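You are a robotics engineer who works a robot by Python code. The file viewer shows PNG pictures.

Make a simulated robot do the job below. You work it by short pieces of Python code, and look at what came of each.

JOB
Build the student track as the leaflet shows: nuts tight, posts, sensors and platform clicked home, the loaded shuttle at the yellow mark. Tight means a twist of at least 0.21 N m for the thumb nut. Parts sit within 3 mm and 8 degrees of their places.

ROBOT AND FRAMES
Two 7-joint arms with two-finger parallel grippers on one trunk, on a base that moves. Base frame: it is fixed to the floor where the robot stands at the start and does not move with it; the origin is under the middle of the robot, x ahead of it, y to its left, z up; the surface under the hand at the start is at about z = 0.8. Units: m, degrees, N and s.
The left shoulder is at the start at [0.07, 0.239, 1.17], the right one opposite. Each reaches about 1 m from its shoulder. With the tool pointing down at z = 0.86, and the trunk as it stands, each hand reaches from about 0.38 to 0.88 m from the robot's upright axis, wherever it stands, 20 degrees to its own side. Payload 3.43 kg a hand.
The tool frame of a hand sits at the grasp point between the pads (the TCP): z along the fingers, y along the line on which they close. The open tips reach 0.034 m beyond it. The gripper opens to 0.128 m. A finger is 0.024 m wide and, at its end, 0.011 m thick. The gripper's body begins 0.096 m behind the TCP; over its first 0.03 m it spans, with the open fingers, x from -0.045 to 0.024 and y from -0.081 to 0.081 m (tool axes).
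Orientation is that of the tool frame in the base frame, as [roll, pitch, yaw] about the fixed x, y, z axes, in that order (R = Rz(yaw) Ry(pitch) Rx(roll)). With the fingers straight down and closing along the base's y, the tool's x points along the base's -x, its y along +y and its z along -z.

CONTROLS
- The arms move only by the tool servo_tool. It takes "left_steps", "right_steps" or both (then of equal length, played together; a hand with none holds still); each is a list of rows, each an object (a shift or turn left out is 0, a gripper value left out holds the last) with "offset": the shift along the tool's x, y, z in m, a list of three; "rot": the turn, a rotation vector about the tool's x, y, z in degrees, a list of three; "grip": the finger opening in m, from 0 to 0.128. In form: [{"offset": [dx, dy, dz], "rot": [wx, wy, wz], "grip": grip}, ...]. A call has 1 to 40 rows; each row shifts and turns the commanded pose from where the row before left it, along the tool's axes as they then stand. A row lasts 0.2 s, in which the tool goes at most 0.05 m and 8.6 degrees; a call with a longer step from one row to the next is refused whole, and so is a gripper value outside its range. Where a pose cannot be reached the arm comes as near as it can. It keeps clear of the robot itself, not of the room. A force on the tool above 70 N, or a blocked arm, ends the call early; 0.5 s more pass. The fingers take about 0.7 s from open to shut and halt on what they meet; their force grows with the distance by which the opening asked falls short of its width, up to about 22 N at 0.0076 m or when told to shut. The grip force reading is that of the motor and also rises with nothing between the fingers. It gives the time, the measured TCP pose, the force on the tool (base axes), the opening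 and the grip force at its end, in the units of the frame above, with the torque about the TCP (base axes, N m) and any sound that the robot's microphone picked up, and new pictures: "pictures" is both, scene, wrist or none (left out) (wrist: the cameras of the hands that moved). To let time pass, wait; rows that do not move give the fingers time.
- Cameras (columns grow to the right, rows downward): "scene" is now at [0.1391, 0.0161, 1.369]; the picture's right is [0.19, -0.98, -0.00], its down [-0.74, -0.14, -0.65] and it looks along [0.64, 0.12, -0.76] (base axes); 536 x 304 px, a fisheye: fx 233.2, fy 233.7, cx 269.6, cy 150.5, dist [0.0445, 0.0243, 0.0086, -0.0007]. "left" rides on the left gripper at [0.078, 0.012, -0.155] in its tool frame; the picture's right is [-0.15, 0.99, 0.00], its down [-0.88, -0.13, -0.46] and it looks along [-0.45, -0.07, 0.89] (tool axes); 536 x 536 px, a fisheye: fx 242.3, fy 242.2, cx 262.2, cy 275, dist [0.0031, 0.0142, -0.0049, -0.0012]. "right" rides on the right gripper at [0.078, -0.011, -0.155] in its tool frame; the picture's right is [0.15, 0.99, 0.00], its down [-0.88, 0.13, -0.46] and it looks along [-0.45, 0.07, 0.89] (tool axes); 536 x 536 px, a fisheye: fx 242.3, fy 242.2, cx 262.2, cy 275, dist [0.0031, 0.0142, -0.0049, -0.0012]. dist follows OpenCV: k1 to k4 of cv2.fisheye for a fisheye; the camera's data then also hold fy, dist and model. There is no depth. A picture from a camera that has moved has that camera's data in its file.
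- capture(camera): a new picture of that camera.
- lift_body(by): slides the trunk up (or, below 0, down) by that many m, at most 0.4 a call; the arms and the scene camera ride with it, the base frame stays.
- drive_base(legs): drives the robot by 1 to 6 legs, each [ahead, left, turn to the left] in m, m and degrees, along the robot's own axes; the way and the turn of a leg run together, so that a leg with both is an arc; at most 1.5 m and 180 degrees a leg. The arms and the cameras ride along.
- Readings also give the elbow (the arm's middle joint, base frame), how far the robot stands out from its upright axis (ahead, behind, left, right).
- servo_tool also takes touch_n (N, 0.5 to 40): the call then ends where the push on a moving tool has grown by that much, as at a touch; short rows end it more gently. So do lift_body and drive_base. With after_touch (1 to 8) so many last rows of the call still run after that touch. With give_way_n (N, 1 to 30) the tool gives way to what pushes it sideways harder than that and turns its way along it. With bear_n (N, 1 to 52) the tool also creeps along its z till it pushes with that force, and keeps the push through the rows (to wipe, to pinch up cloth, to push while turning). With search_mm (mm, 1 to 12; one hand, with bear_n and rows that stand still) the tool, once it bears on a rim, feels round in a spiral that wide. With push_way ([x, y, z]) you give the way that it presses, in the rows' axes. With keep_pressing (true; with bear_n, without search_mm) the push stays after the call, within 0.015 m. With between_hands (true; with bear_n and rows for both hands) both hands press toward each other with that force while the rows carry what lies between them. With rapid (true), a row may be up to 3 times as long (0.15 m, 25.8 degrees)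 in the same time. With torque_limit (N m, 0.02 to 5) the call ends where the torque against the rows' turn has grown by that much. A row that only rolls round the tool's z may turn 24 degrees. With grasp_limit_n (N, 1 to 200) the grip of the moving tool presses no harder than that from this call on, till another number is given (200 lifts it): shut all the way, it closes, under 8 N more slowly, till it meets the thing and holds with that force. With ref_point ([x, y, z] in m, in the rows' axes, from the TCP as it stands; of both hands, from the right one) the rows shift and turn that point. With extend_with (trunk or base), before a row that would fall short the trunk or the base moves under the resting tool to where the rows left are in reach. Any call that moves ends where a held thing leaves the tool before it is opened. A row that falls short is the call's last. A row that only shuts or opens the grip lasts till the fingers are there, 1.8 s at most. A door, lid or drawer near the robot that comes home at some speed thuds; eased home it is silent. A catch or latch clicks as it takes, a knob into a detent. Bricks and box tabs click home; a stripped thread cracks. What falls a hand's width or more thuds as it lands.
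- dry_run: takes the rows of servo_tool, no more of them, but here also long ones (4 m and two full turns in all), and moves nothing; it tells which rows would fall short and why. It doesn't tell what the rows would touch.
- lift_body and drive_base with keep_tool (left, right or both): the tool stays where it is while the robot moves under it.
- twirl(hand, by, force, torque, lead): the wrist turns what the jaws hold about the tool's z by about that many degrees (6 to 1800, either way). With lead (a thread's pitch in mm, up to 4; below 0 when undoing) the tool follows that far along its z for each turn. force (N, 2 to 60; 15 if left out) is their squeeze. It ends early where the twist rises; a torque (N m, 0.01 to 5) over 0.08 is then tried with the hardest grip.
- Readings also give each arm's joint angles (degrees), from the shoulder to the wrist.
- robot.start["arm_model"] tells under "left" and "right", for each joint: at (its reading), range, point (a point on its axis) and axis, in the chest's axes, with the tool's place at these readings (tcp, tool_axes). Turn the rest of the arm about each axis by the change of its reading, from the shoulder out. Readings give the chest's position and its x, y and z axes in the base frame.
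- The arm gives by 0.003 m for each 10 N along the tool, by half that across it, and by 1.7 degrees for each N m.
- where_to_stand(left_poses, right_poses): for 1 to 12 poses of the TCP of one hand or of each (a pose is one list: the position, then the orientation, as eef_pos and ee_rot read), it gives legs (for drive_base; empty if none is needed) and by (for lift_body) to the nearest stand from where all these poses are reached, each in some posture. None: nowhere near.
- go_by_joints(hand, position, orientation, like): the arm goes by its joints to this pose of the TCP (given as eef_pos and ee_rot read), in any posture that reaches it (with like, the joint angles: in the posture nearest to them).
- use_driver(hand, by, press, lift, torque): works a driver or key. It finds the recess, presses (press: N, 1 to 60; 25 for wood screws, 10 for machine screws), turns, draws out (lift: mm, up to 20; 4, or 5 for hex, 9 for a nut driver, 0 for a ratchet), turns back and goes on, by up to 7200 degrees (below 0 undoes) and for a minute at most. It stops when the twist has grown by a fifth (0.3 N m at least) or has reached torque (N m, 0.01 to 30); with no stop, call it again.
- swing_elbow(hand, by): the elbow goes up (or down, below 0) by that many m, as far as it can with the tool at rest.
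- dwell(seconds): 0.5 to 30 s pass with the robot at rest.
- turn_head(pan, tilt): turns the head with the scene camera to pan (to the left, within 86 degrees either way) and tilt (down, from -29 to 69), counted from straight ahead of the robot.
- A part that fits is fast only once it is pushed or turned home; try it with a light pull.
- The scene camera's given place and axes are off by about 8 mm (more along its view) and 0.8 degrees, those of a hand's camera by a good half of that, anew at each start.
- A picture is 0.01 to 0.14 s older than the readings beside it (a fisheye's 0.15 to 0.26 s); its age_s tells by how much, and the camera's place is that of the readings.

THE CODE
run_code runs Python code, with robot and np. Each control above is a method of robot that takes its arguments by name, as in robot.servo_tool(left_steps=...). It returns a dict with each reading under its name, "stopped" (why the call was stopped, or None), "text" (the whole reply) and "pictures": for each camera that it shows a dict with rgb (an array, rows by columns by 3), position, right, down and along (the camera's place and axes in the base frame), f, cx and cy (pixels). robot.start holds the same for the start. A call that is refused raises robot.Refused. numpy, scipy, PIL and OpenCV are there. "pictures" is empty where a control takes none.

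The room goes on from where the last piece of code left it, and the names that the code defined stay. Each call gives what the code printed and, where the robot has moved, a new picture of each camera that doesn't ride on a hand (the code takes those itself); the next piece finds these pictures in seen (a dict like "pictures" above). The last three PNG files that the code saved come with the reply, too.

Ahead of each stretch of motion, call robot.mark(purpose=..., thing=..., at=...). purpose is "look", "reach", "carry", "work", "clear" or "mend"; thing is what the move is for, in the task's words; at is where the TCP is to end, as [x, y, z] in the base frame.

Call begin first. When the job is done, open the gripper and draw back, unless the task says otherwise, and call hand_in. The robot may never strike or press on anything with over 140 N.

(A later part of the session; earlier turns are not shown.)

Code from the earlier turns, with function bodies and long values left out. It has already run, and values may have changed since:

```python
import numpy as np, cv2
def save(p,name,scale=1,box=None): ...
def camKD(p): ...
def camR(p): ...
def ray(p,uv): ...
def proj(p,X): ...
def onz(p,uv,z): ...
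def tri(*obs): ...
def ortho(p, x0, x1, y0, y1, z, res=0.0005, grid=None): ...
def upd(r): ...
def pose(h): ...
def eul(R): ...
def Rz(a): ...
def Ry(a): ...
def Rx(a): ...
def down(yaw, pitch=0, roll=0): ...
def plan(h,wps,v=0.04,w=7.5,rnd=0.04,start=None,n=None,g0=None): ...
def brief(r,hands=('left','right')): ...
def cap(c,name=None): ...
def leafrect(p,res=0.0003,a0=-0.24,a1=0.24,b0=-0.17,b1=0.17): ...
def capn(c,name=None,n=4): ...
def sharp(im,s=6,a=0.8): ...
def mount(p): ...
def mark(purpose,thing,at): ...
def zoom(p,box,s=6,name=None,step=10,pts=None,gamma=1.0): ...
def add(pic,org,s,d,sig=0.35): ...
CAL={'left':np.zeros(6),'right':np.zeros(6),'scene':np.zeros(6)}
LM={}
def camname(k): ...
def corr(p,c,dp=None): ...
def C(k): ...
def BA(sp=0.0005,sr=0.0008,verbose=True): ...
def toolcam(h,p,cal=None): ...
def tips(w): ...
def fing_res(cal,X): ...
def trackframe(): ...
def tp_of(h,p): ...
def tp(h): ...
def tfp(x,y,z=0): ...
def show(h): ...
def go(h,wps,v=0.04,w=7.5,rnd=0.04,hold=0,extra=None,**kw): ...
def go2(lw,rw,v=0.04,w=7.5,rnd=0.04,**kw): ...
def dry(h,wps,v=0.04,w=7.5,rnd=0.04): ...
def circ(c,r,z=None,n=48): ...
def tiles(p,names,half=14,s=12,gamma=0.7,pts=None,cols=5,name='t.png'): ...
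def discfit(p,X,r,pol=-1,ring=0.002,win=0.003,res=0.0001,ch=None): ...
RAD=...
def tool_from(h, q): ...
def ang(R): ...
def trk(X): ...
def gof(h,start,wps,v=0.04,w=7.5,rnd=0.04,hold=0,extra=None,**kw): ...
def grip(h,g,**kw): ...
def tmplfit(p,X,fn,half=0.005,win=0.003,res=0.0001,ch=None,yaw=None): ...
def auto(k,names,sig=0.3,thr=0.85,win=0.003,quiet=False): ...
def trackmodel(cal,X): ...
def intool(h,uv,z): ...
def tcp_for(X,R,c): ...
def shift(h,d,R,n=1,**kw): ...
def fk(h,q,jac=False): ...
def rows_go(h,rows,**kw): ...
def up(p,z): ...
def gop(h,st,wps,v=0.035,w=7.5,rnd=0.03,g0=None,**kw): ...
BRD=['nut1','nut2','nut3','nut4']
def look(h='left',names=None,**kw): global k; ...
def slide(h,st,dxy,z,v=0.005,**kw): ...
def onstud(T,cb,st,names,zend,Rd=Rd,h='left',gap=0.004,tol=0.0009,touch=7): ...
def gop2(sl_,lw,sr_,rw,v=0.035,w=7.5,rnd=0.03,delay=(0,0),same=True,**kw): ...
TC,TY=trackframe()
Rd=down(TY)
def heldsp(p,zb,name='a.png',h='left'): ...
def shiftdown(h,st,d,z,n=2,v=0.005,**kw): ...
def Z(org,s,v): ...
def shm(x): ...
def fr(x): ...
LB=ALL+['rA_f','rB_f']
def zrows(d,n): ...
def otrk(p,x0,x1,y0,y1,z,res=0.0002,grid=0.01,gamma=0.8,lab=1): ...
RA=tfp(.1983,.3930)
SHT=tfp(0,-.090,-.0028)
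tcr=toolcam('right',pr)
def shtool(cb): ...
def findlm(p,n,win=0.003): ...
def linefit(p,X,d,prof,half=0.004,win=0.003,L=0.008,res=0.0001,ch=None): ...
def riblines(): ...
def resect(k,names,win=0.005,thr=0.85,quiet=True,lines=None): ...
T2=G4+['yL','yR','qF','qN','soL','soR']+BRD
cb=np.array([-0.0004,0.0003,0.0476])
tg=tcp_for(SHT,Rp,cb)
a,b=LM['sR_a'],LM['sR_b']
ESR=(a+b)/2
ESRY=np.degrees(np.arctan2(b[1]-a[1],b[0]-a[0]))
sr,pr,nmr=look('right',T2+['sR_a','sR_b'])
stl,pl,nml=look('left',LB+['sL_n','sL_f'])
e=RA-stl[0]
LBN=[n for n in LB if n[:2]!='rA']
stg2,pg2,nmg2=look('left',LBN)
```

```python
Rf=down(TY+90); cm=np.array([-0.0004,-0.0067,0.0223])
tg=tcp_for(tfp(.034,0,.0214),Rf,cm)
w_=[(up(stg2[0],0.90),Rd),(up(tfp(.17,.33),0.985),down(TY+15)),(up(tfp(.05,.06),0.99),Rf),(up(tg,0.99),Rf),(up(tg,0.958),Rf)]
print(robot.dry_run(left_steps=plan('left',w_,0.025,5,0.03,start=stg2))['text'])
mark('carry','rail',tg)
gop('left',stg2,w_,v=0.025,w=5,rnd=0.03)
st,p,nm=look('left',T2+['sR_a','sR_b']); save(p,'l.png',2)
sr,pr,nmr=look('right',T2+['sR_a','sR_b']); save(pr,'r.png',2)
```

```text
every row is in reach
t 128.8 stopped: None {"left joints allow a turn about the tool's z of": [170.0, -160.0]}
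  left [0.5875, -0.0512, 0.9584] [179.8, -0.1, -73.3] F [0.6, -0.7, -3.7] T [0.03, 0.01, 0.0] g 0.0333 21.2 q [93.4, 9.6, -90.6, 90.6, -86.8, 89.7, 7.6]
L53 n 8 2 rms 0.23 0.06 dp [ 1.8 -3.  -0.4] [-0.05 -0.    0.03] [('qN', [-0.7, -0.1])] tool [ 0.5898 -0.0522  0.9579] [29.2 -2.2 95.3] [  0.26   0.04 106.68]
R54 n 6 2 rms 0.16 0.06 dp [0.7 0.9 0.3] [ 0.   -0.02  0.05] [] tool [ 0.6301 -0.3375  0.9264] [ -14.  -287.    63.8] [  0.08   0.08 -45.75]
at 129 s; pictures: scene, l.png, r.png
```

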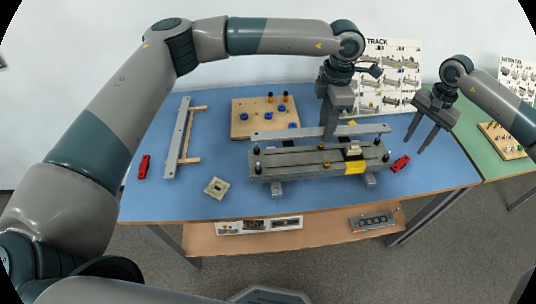

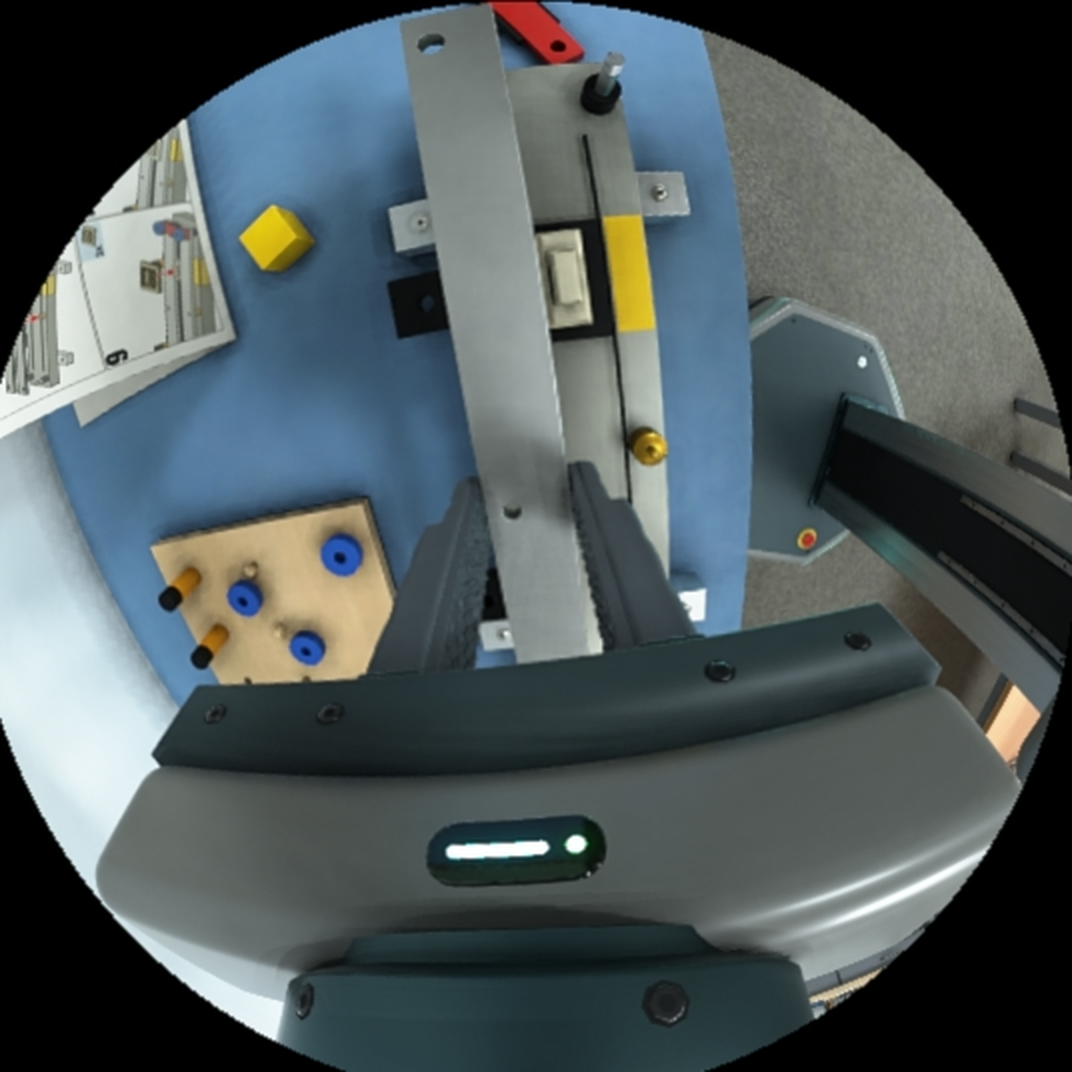

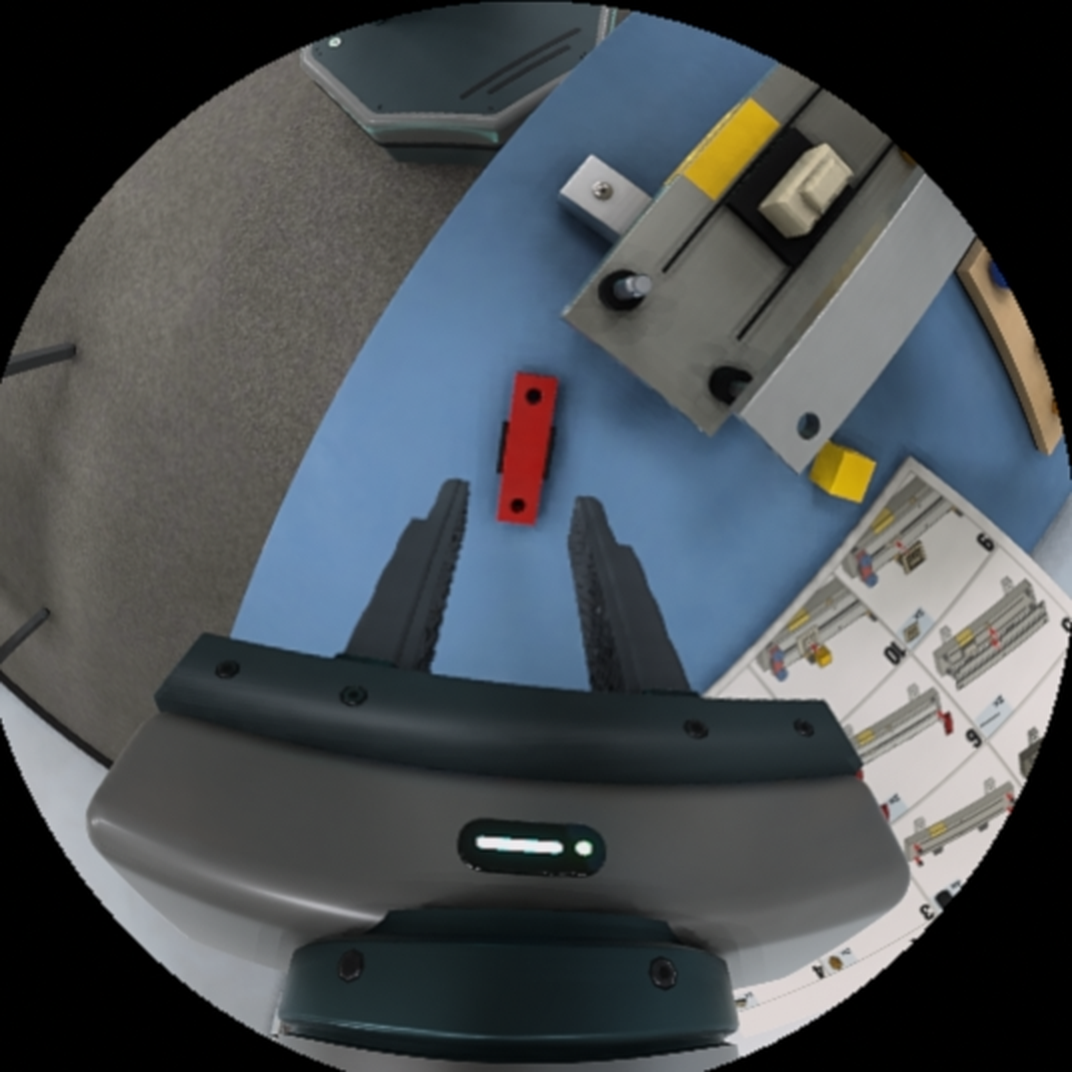

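```python
ce=np.array([0.1843,-0.0068,0.0219])
def ringfit(p,X,r,win=0.003,res=0.0001,pol=-1):
    """edge based: best circle of radius r whose outside is uniform rail"""
    n=int((r+0.003+win)/res); a=np.arange(-n,n+1)*res
    G=np.stack(np.broadcast_arrays(X[0]+a[:,None],X[1]+a[None,:],X[2]),-1); uv=proj(p,G).astype(np.float32)
    I=cv2.remap(p['rgb'].astype(np.float32),uv[...,0],uv[...,1],cv2.INTER_CUBIC)
    gx=np.stack([cv2.Sobel(I[...,c],cv2.CV_32F,0,1,ksize=5) for c in range(3)],-1); gy=np.stack([cv2.Sobel(I[...,c],cv2.CV_32F,1,0,ksize=5) for c in range(3)],-1)
    th=np.linspace(0,2*np.pi,48,endpoint=False); best=(-1,)
    ii=np.arange(-int(win/res),int(win/res)+1); S=np.zeros((len(ii),len(ii)))
    for t in th:
        g=np.sqrt(np.linalg.norm(gx*np.cos(t)+gy*np.sin(t),axis=-1)); di,dj=int(round(r*np.cos(t)/res)),int(round(r*np.sin(t)/res))
        S+=g[np.ix_(n+ii+di,n+ii+dj)]
    S=cv2.GaussianBlur(S,(0,0),1.5); i,j=np.unravel_index(np.argmax(S),S.shape)
    Y=np.array([X[0]+ii[i]*res,X[1]+ii[j]*res,X[2]]); return proj(p,Y),Y,S[i,j]/48
def railstate(st,nm,nmr=None,name='a.png'):
    E=st[0]+st[1]@ce; M=st[0]+st[1]@cm; ims=[]
    uvE,YE,_=ringfit(C(nm),E,.0047); uvM,YM,_=ringfit(C(nm),M,.0032)
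    print('in tool: end',st[1].T@(YE-st[0]),'mid',st[1].T@(YM-st[0])); print('end',trk(YE),'mid',trk(YM),'other',trk(2*YM-YE))
    for q,Y,r in((C(nm),YE,.0047),(C(nm),YM,.0032)):
        c=np.round(proj(q,Y)); ims.append(zoom(q,(c[0]-18,c[1]-18,c[0]+18,c[1]+18),12,step=5,pts=proj(q,circ(Y,r))))
    if nmr:
        Er=E if trk(E)[1]<0 else 2*M-E
        uvR,YR,_=ringfit(C(nmr),Er,.0047); print('right cam',trk(YR))
        if trk(E)[1]<0: X,e=tri((C(nm),uvE),(C(nmr),uvR)); print('tri',trk(X),e)
        q=C(nmr); c=np.round(uvR); ims.append(zoom(q,(c[0]-18,c[1]-18,c[0]+18,c[1]+18),12,step=5,pts=proj(q,circ(YR,.0047))))
    save(np.hstack(ims),name); return YE,YM
YE,YM=railstate(st,nm,nmr)
S=capn('scene'); q=corr(S,CAL['scene']); zoom(S,(235,110,405,175),9,'b.png',pts=proj(q,[YE,YM,2*YM-YE]))
```

```text
in tool: end [ 0.1842 -0.0067  0.0219] mid [-0.0011 -0.0068  0.0223]
end [  35.9 -186.4   73.5] mid [35.9 -1.1 73. ] other [ 35.9 184.2  72.4]
right cam [  36.5 -186.6   73.5]
tri [  36.1 -186.5   73.7] [array([-0.4, -0.2]), array([-0.2, -0.4])]
at 129 s; pictures: a.png, b.png
```

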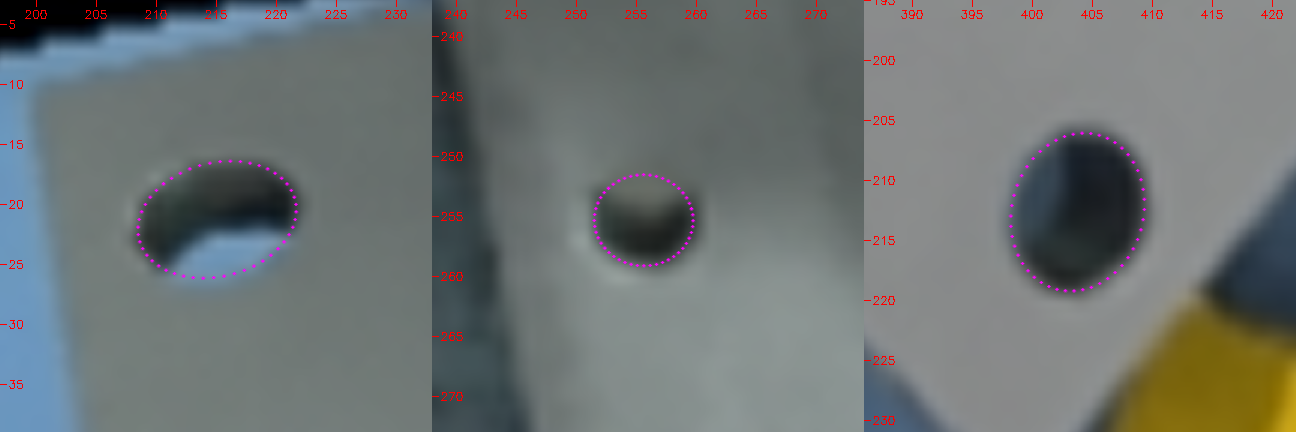

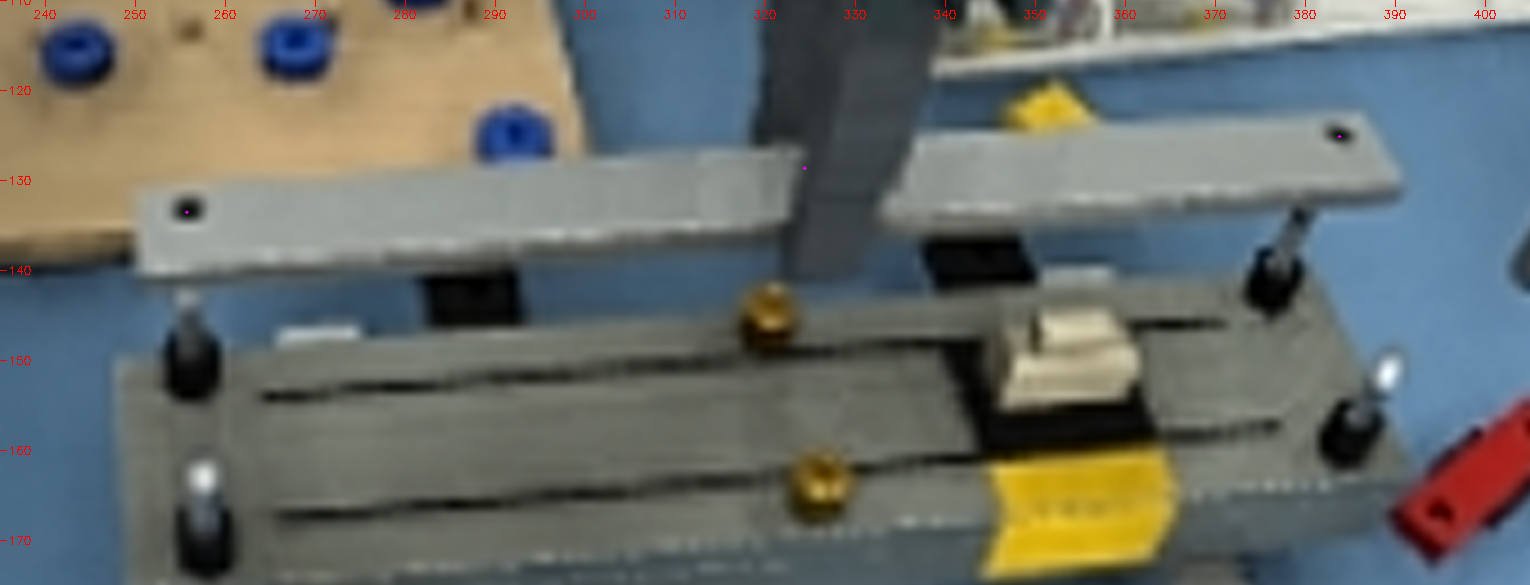

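```python
cm=np.array([-0.0008,-0.0067,0.0222])
def railerr(st,sx):
    E=trk(st[0]+st[1]@ce); M=trk(st[0]+st[1]@cm); d=E-M; s_=np.sign(d[1])
    dy=np.degrees(np.arctan2(d[0],abs(d[1])))*s_   # needed yaw turn
    return Rz(TY)@np.array([sx*34-M[0],-(M[1]+(E[1]-s_*185.1))/2,0])/1e3,dy,M[2]
e,dy,zt=railerr(st,1); print(e,dy,zt)
gop('left',st,[(st[0]+np.r_[e[:2]*0.65,-0.006],None),(st[0]+np.r_[e[:2]*0.65,-0.0125],None)],v=0.004,rnd=0.002)
T3=T2+['sR_a','sR_b']
st,p,nm=look('left',T3); sr,pr,nmr=look('right',T3); YE,YM=railstate(st,nm,nmr); print(railerr(st,1))
```

```text
[-0.0021  0.0008  0.    ] -0.030953956747059534 73.1
t 130.2 stopped: None {"left joints allow a turn about the tool's z of": [180.0, -160.0]}
  left [0.5862, -0.0509, 0.9468] [179.8, 0.0, -73.3] F [0.0, -0.6, -3.6] T [0.0, 0.01, -0.03] g 0.0333 22.6 q [92.4, 9.7, -91.2, 90.9, -87.7, 89.0, 7.8]
L55 n 8 2 rms 0.22 0.10 dp [ 1.2 -0.1  0.4] [-0.   -0.    0.02] [('qN', [-0.6, -0.1])] tool [ 0.5886 -0.0506  0.9465] [28.5 -0.3 83.9] [  0.25   0.12 106.71]
R56 n 6 3 rms 0.15 0.04 dp [0.6 1.  0.3] [ 0.01 -0.02  0.05] [] tool [ 0.6301 -0.3374  0.9263] [ -14.  -286.9   63.7] [  0.08   0.07 -45.75]
in tool: end [ 0.1842 -0.0067  0.0219] mid [-0.001  -0.0068  0.0222]
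end [  35.3 -184.5   62.4] mid [35.2  0.7 61.7] other [ 35.  185.8  61. ]
right cam [  35.4 -184.8   62.4]
tri [  35.4 -184.7   62.1] [array([-0.2, -0.1]), array([-0.1, -0.2])]
(array([-0.0009, -0.0008,  0.    ]), np.float64(-0.09286179796542712), np.float64(61.7))
at 130 s; pictures: scene, a.png
```

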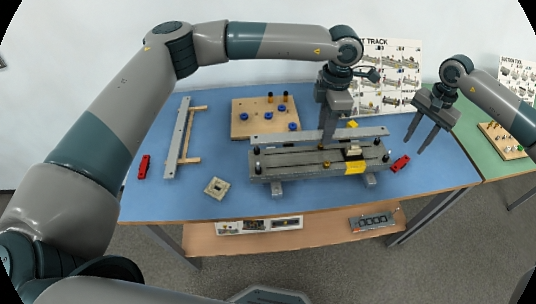

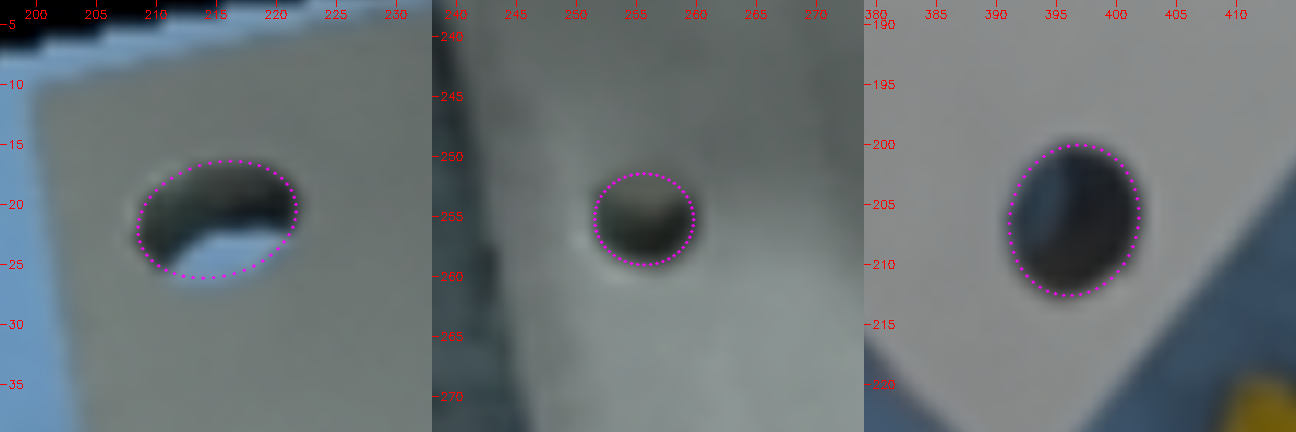

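```python
e,dy,zt=railerr(st,1)
r=shiftdown('left',st,e*1.0,st[0][2]-0.013,n=2,v=0.003,touch_n=2.5)
st,p,nm=look('left',T3); sr,pr,nmr=look('right',T3); YE,YM=railstate(st,nm,nmr); print(railerr(st,1))
S=capn('scene'); q=corr(S,CAL['scene']); zoom(S,(235,110,405,175),9,'b.png',pts=proj(q,[YE,YM,2*YM-YE]))
```

```text
t 132.1 stopped: None {"left joints allow a turn about the tool's z of": [180.0, -160.0]}
  left [0.5847, -0.0509, 0.9332] [179.8, -0.1, -73.3] F [-0.9, 0.3, -3.2] T [0.02, -0.01, 0.01] g 0.0333 22.2 q [91.4, 9.6, -91.8, 91.1, -88.7, 88.2, 8.1]
L57 n 7 2 rms 0.29 0.08 dp [ 1.8 -0.6 -0. ] [-0.02 -0.    0.06] [('qN', [-0.8, -0.0])] tool [ 0.5875 -0.0517  0.9331] [27.1 -1.  70.6] [  0.26   0.05 106.69]
R58 n 6 2 rms 0.17 0.01 dp [0.6 1.1 0.3] [ 0.   -0.02  0.06] [] tool [ 0.6301 -0.3373  0.9263] [ -14.  -286.9   63.7] [  0.08   0.08 -45.74]
in tool: end [ 0.184  -0.0067  0.0219] mid [-0.0009 -0.0067  0.0222]
end [  33.8 -185.    48.8] mid [33.8 -0.1 48.3] other [ 33.7 184.7  47.9]
right cam [  34.4 -185.4   48.8]
tri [  34.1 -185.2   48.7] [array([-0.4, -0.1]), array([-0.2, -0.4])]
(array([0.0002, 0.0003, 0.    ]), np.float64(-0.061907895425163714), np.float64(48.3))
at 132 s; pictures: scene, a.png, b.png
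```

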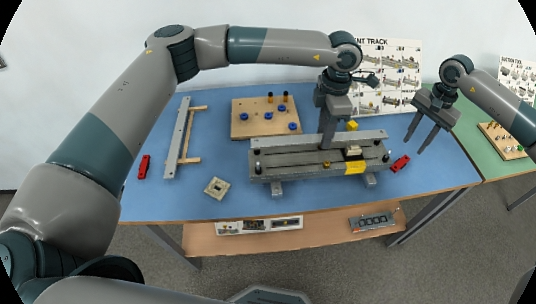

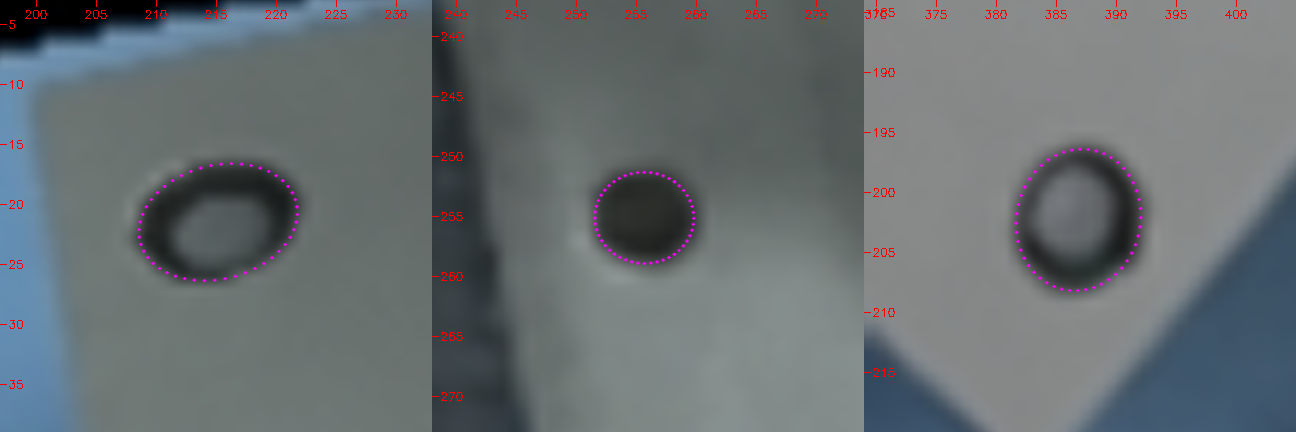

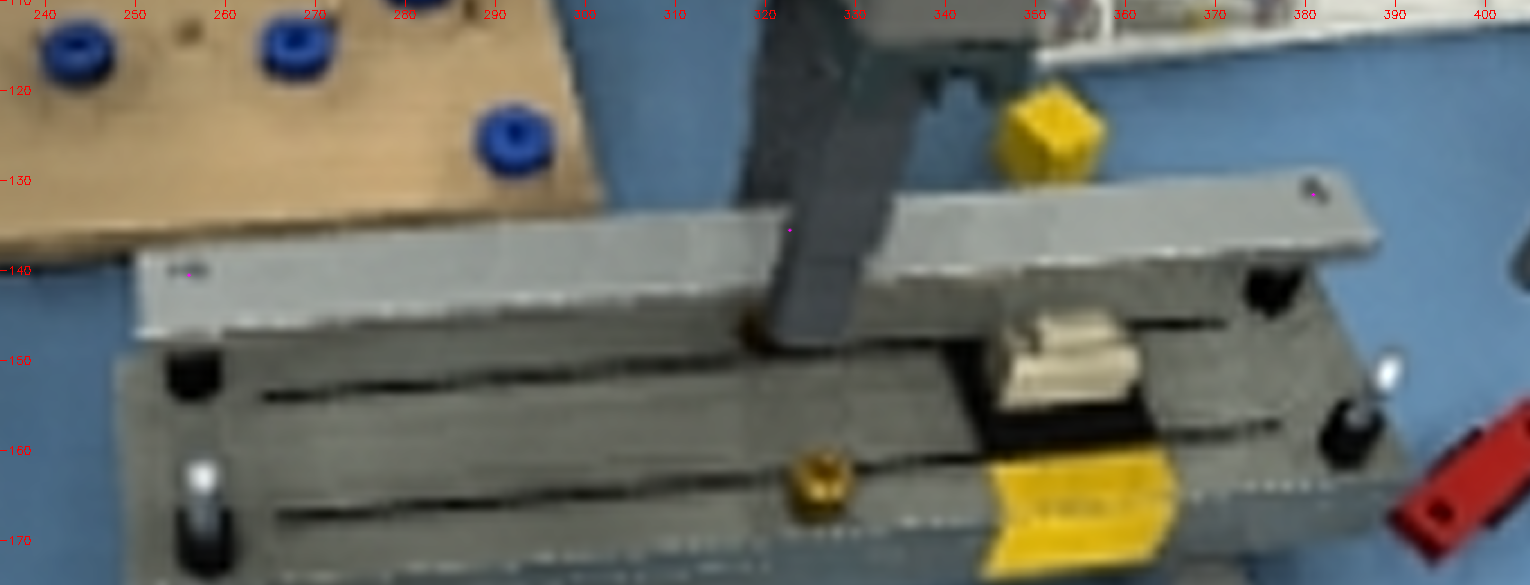

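```python
r=gop('left',st,[(st[0]+[0.0002,0.0002,-0.031],None)],v=0.003,touch_n=3)
st,p,nm=look('left',T3); sr,pr,nmr=look('right',T3); YE,YM=railstate(st,nm,nmr); print(railerr(st,1))
S=capn('scene'); q=corr(S,CAL['scene']); zoom(S,(235,110,405,175),9,'b.png',pts=proj(q,[YE,YM,2*YM-YE])); save(p,'l.png',2)
```

```text
t 134.8 stopped: stopped in row 11 (left hand): the force on the tool changed by as much as was asked; the commanded pose now lies on the row's line, as far along as the tool got {"left joints allow a turn about the tool's z of": [180.0, -160.0], 'stopped in row 11 (left hand)': "the force on the tool changed by as much as was asked; the commanded pose now lies on the row's line, as far along as the tool got"}
  left [0.5847, -0.0515, 0.9103] [179.8, 0.0, -73.3] F [-1.0, -0.5, -2.1] T [0.01, -0.02, 0.0] g 0.0333 21.7 q [89.6, 9.5, -93.0, 90.8, -90.5, 86.8, 8.1]
L59 n 6 2 rms 0.36 0.07 dp [ 1.6 -1.6  0.3] [-0.02 -0.    0.07] [('qN', [-0.9, -0.5])] tool [ 0.5878 -0.0523  0.9087] [27.2 -1.7 46.1] [  0.2   -0.07 106.65]
R60 n 5 1 rms 0.17 0.01 dp [0.6 1.1 0.4] [ 0.   -0.02  0.06] [] tool [ 0.6301 -0.3373  0.9261] [ -13.9 -286.9   63.5] [  0.07   0.09 -45.74]
in tool: end [ 0.1836 -0.0066  0.0219] mid [-0.0009 -0.0066  0.0222]
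end [  33.7 -185.2   24. ] mid [33.8 -0.7 23.9] other [ 33.9 183.8  23.8]
right cam [  34.  -186.1   24. ]
tri [  34.  -185.8   23.3] [array([-0.4, -0.1]), array([-0.1, -0.3])]
(array([-0.0001,  0.0008,  0.    ]), np.float64(-0.0), np.float64(23.9))
at 135 s; pictures: scene, a.png, b.png, l.png
```

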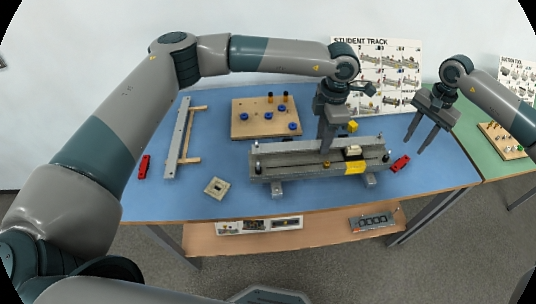

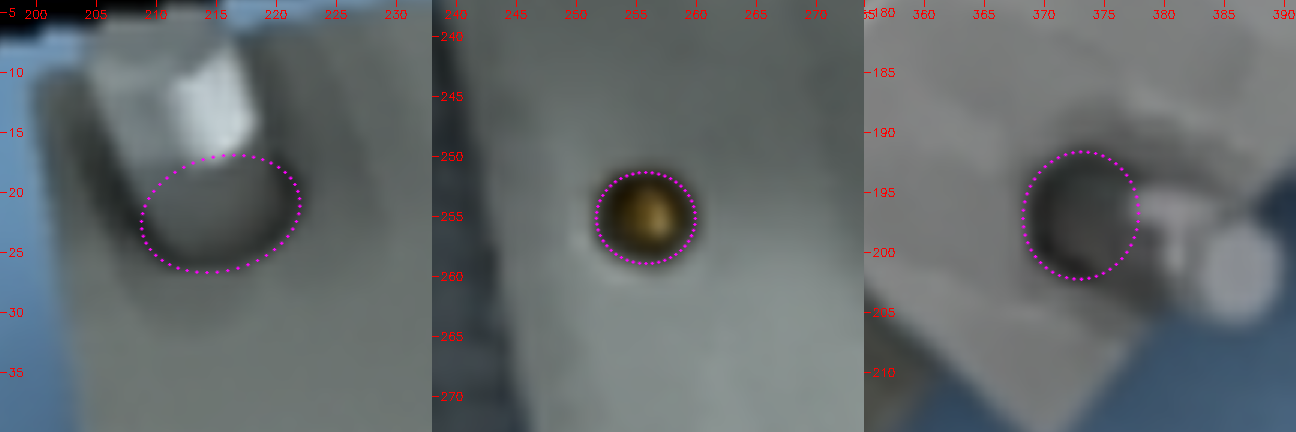

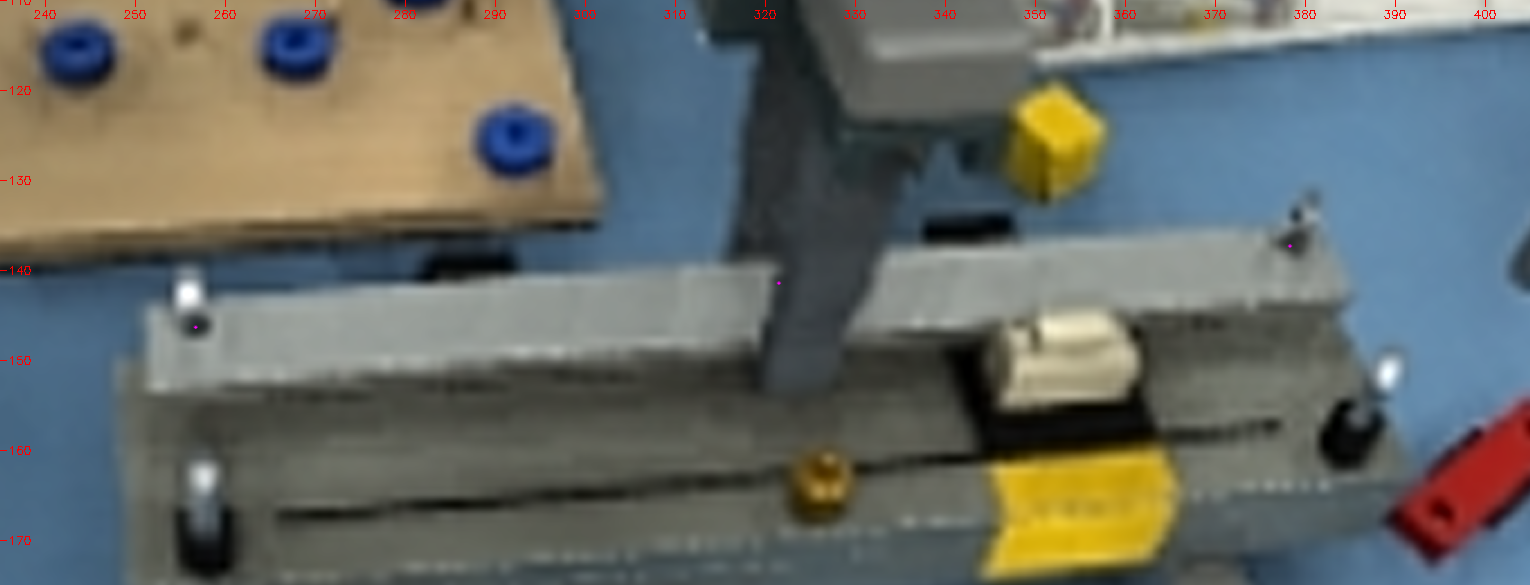

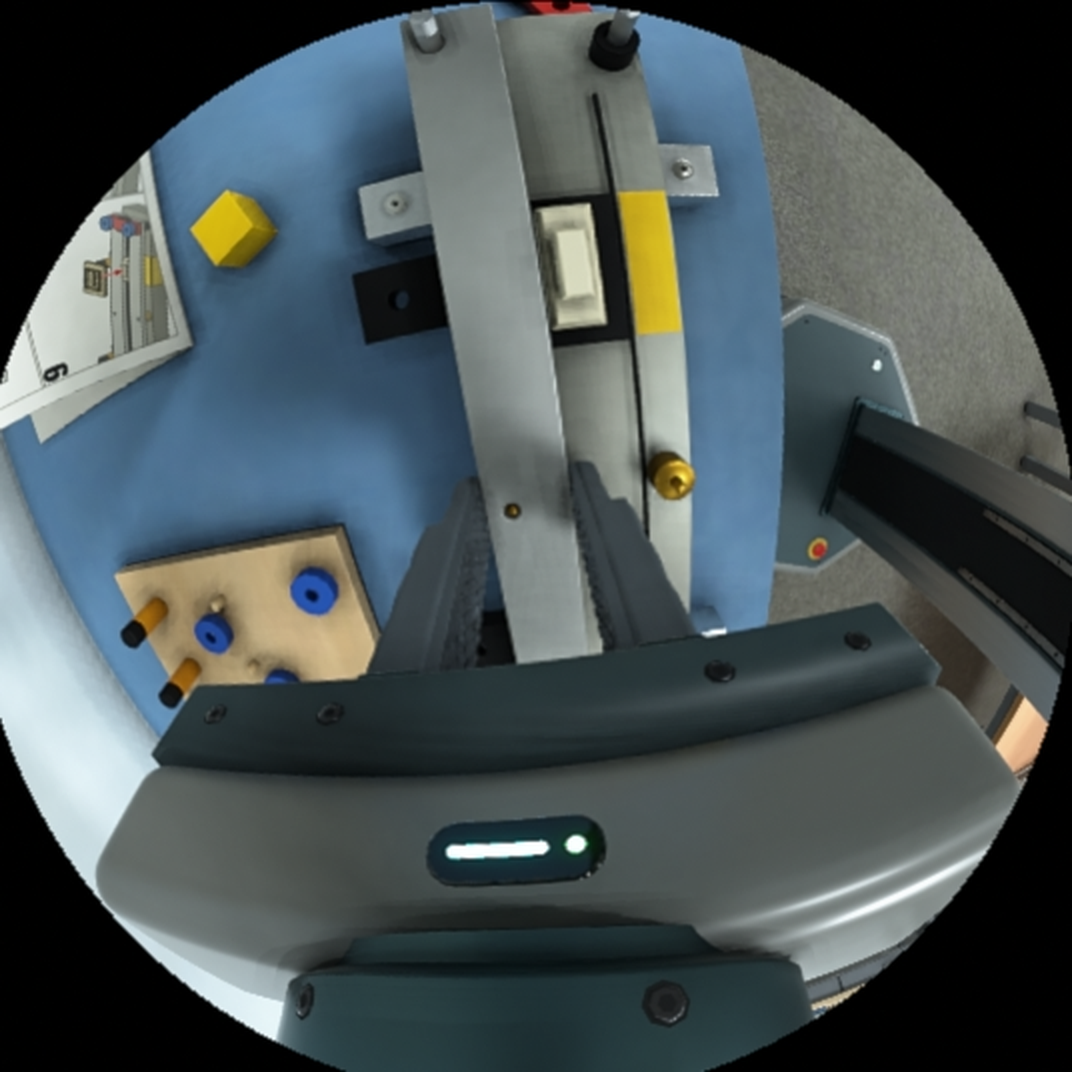

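```python
save(otrk(C(nm),-.05,.05,-.135,-.045,.885,res=0.0001,grid=0.005),'a.png')
mark('clear','rail',up(st[0],0.96))
grip('left',0.044)
RBc=tfp(.1983,.4570); mark('reach','rail',up(RBc,0.841))
gop('left',st,[(up(st[0],0.975),None,0.044),(up(RBc,0.975),Rd,0.046),(up(RBc,0.872),Rd,0.046)],rnd=0.04)
LB2=['rB_n','rB_m','rB_f','sL_n','sL_f']+BRD
stl,pl,nml=look('left',LB2); save(pl,'l.png',2)
```

```text
t 135.4 stopped: None {'left_mean force': [0.09, 0.18, -0.75], 'right_mean force': [0.21, 0.2, -0.49], "left joints allow a turn about the tool's z of": [180.0, -160.0]}
  left [0.5847, -0.0517, 0.9105] [179.8, 0.1, -73.3] F [0.5, -0.5, -0.2] T [-0.02, -0.01, 0.01] g 0.0443 0.1 q [89.6, 9.4, -93.0, 90.7, -90.5, 86.9, 8.0]
t 140.8 stopped: None {"left joints allow a turn about the tool's z of": [40.0, -300.0]}
  left [0.6159, 0.4375, 0.8741] [-179.8, 0.1, -163.1] F [0.3, -0.2, -0.4] T [0.01, 0.0, 0.0] g 0.0457 0.0 q [84.4, 59.8, -90.9, 92.7, -93.2, 84.0, -130.1]
L61 n 7 0 rms 0.13 0.00 dp [-0.6  0.8  0.2] [0.01 0.01 0.03] [] tool [0.6169 0.4385 0.8731] [195.9 460.2  10.5] [-0.14 -0.22 16.85]
at 141 s; pictures: scene, a.png, l.png
```

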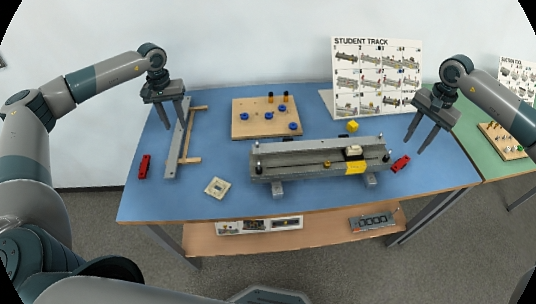

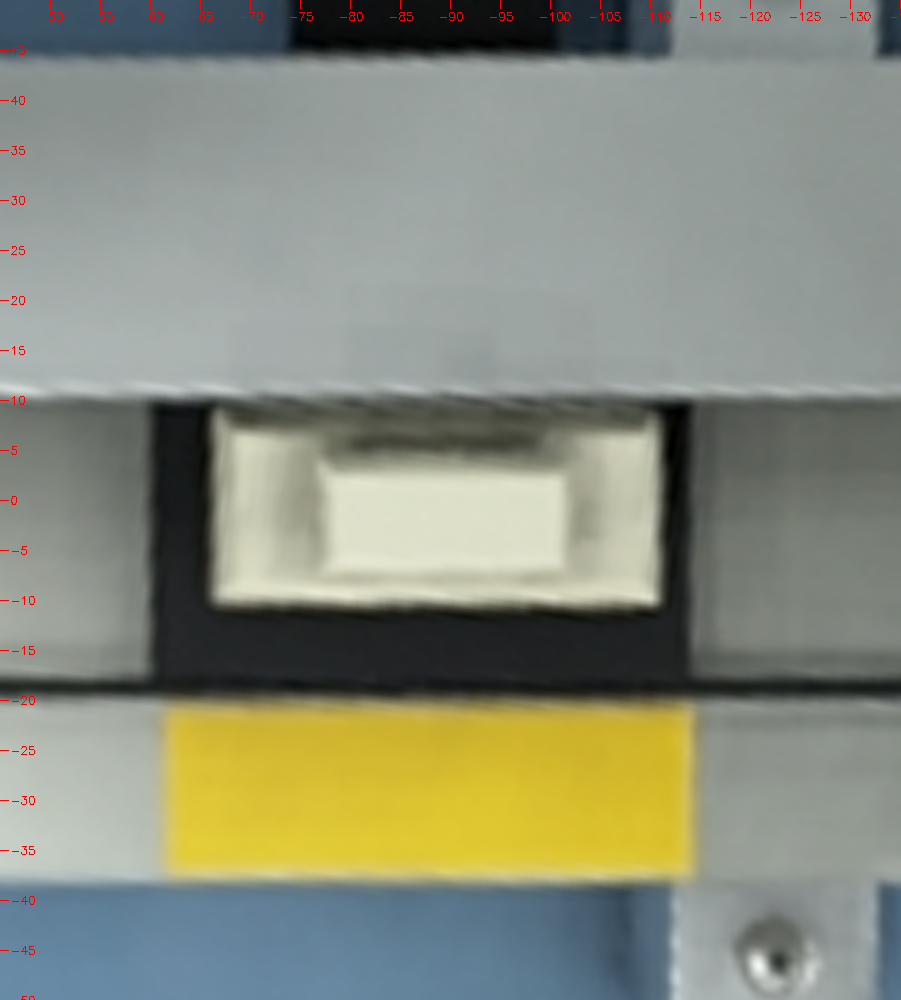

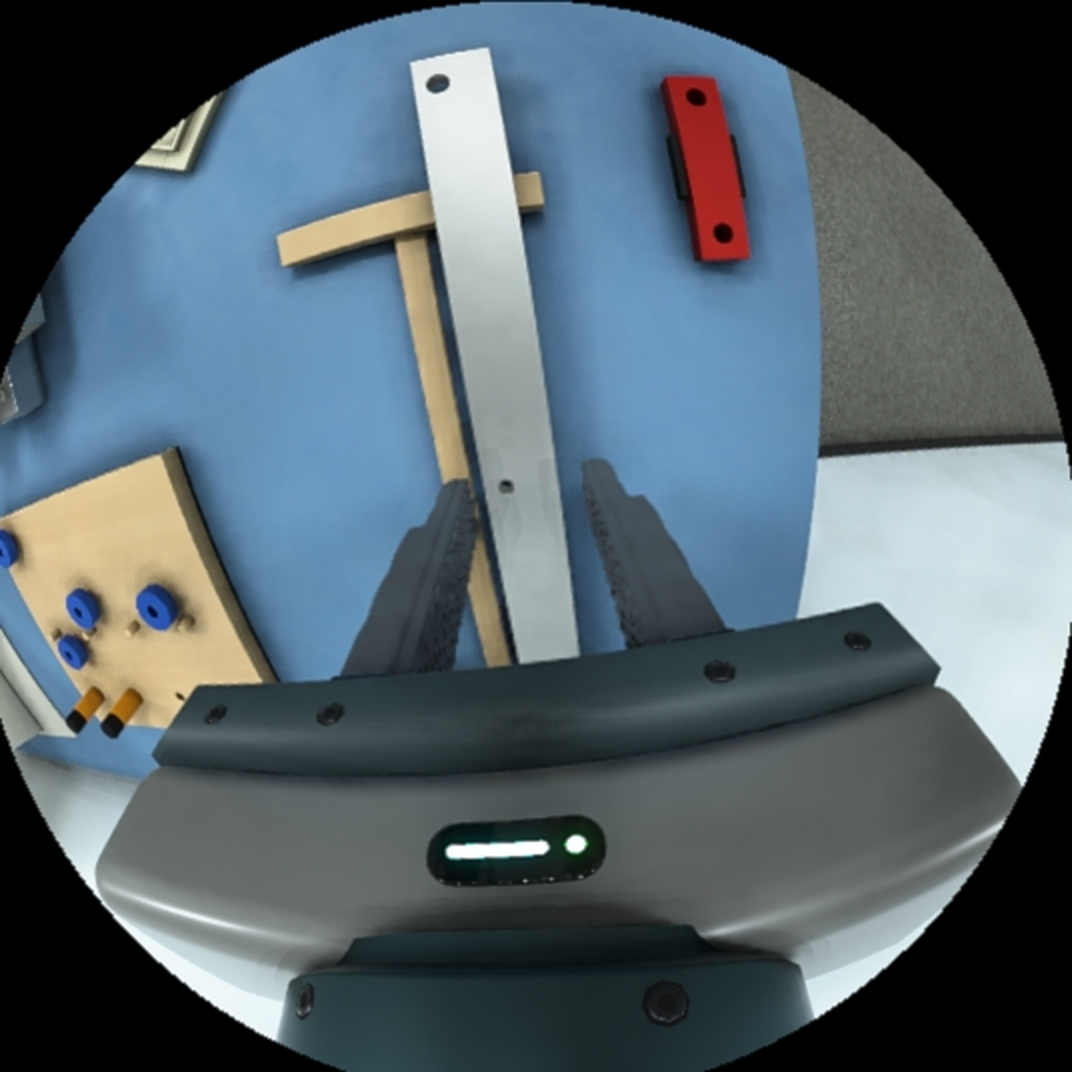

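```python
e=RBc-stl[0]
gop('left',stl,[(up(stl[0]+e*0.75,0.86),Rd),(up(stl[0]+e*0.75,0.8405),Rd)],v=0.012,rnd=0.005)
grip('left',0.0)
stg2,pg2,nmg2=look('left',['sL_n','sL_f']+BRD)
uv,YE,_=ringfit(C(nmg2),LM['rB_n'],.0047,win=0.004); uv,YM,_=ringfit(C(nmg2),LM['rB_m'],.0032,win=0.004)
ce=stg2[1].T@(YE-stg2[0]); cm=stg2[1].T@(YM-stg2[0]); print(ce,cm)
Rn=down(TY-90)
tg=tcp_for(tfp(-.034,0,.0235),Rn,cm)
w_=[(up(stg2[0],0.90),Rd),(up(tfp(.16,.37),0.985),down(TY-10)),(up(tfp(-.025,.04),0.99),Rn),(up(tg,0.99),Rn),(up(tg,0.958),Rn)]
txt=robot.dry_run(left_steps=plan('left',w_,0.025,5,0.03,start=stg2))['text']; print(txt)
if txt.startswith('every') and abs(cm[0])<0.003:
    mark('carry','rail',tg)
    gop('left',stg2,w_,v=0.025,w=5,rnd=0.03)
    st,p,nm=look('left',T3); save(p,'l.png',2)
    sr,pr,nmr=look('right',T3); save(pr,'r.png',2)
    YE,YM=railstate(st,nm,nmr); print(railerr(st,-1))
```

```text
t 142.2 stopped: None {"left joints allow a turn about the tool's z of": [40.0, -300.0]}
  left [0.6186, 0.4361, 0.8408] [-179.8, 0.1, -163.1] F [-0.4, -0.1, 0.5] T [0.02, 0.02, 0.0] g 0.0457 0.0 q [81.4, 58.8, -91.5, 91.2, -94.8, 80.9, -130.3]
t 142.8 stopped: None {'left_mean force': [0.04, -0.07, 0.39], 'right_mean force': [-0.56, 0.14, -0.04], "left joints allow a turn about the tool's z of": [40.0, -300.0]}
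  left [0.6184, 0.4363, 0.8407] [-179.8, 0.1, -163.1] F [-0.2, 0.6, 0.7] T [-0.03, -0.02, -0.01] g 0.0334 21.9 q [81.4, 58.8, -91.5, 91.2, -94.8, 80.8, -130.3]
L62 n 4 0 rms 0.09 0.00 dp [-0.3  0.1  0. ] [0.01 0.01 0.03] [] tool [0.6195 0.4357 0.84  ] [197.5 456.8 -22.6] [-0.22 -0.16 16.82]
[ 0.1841 -0.0063  0.0212] [-0.0008 -0.0069  0.0223]
every row is in reach
t 149.4 stopped: None {"left joints allow a turn about the tool's z of": [0.0, -360.0]}
  left [0.5313, -0.0646, 0.9556] [-179.7, -0.1, 106.7] F [-0.5, -0.2, -3.7] T [0.0, -0.01, -0.01] g 0.0334 21.4 q [90.9, 8.8, -87.7, 99.3, -88.7, 92.2, -162.8]
L63 n 4 0 rms 0.11 0.00 dp [ 1.3  0.9 -0.5] [ 0.01 -0.01  0.01] [] tool [ 0.5342 -0.0654  0.9548] [-27.9   1.1  92.3] [ -0.25   0.04 -73.27]
R64 n 2 0 rms 0.07 0.00 dp [ 1.1  1.1 -0.1] [ 0.01 -0.01  0.01] [] tool [ 0.6303 -0.3374  0.9258] [ -13.7 -287.    63.2] [  0.08   0.09 -45.8 ]
in tool: end [ 0.1839 -0.0063  0.0212] mid [-0.001  -0.0072  0.0223]
end [-34.5 185.   71.2] mid [-35.2   0.1  69.9] other [ -35.9 -184.9   68.7]
right cam [ -34.6 -183.7   68.7]
(array([0.0009, 0.0001, 0.    ]), np.float64(0.12394957302726625), np.float64(69.9))
at 149 s; pictures: scene, l.png, r.png, a.png
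```

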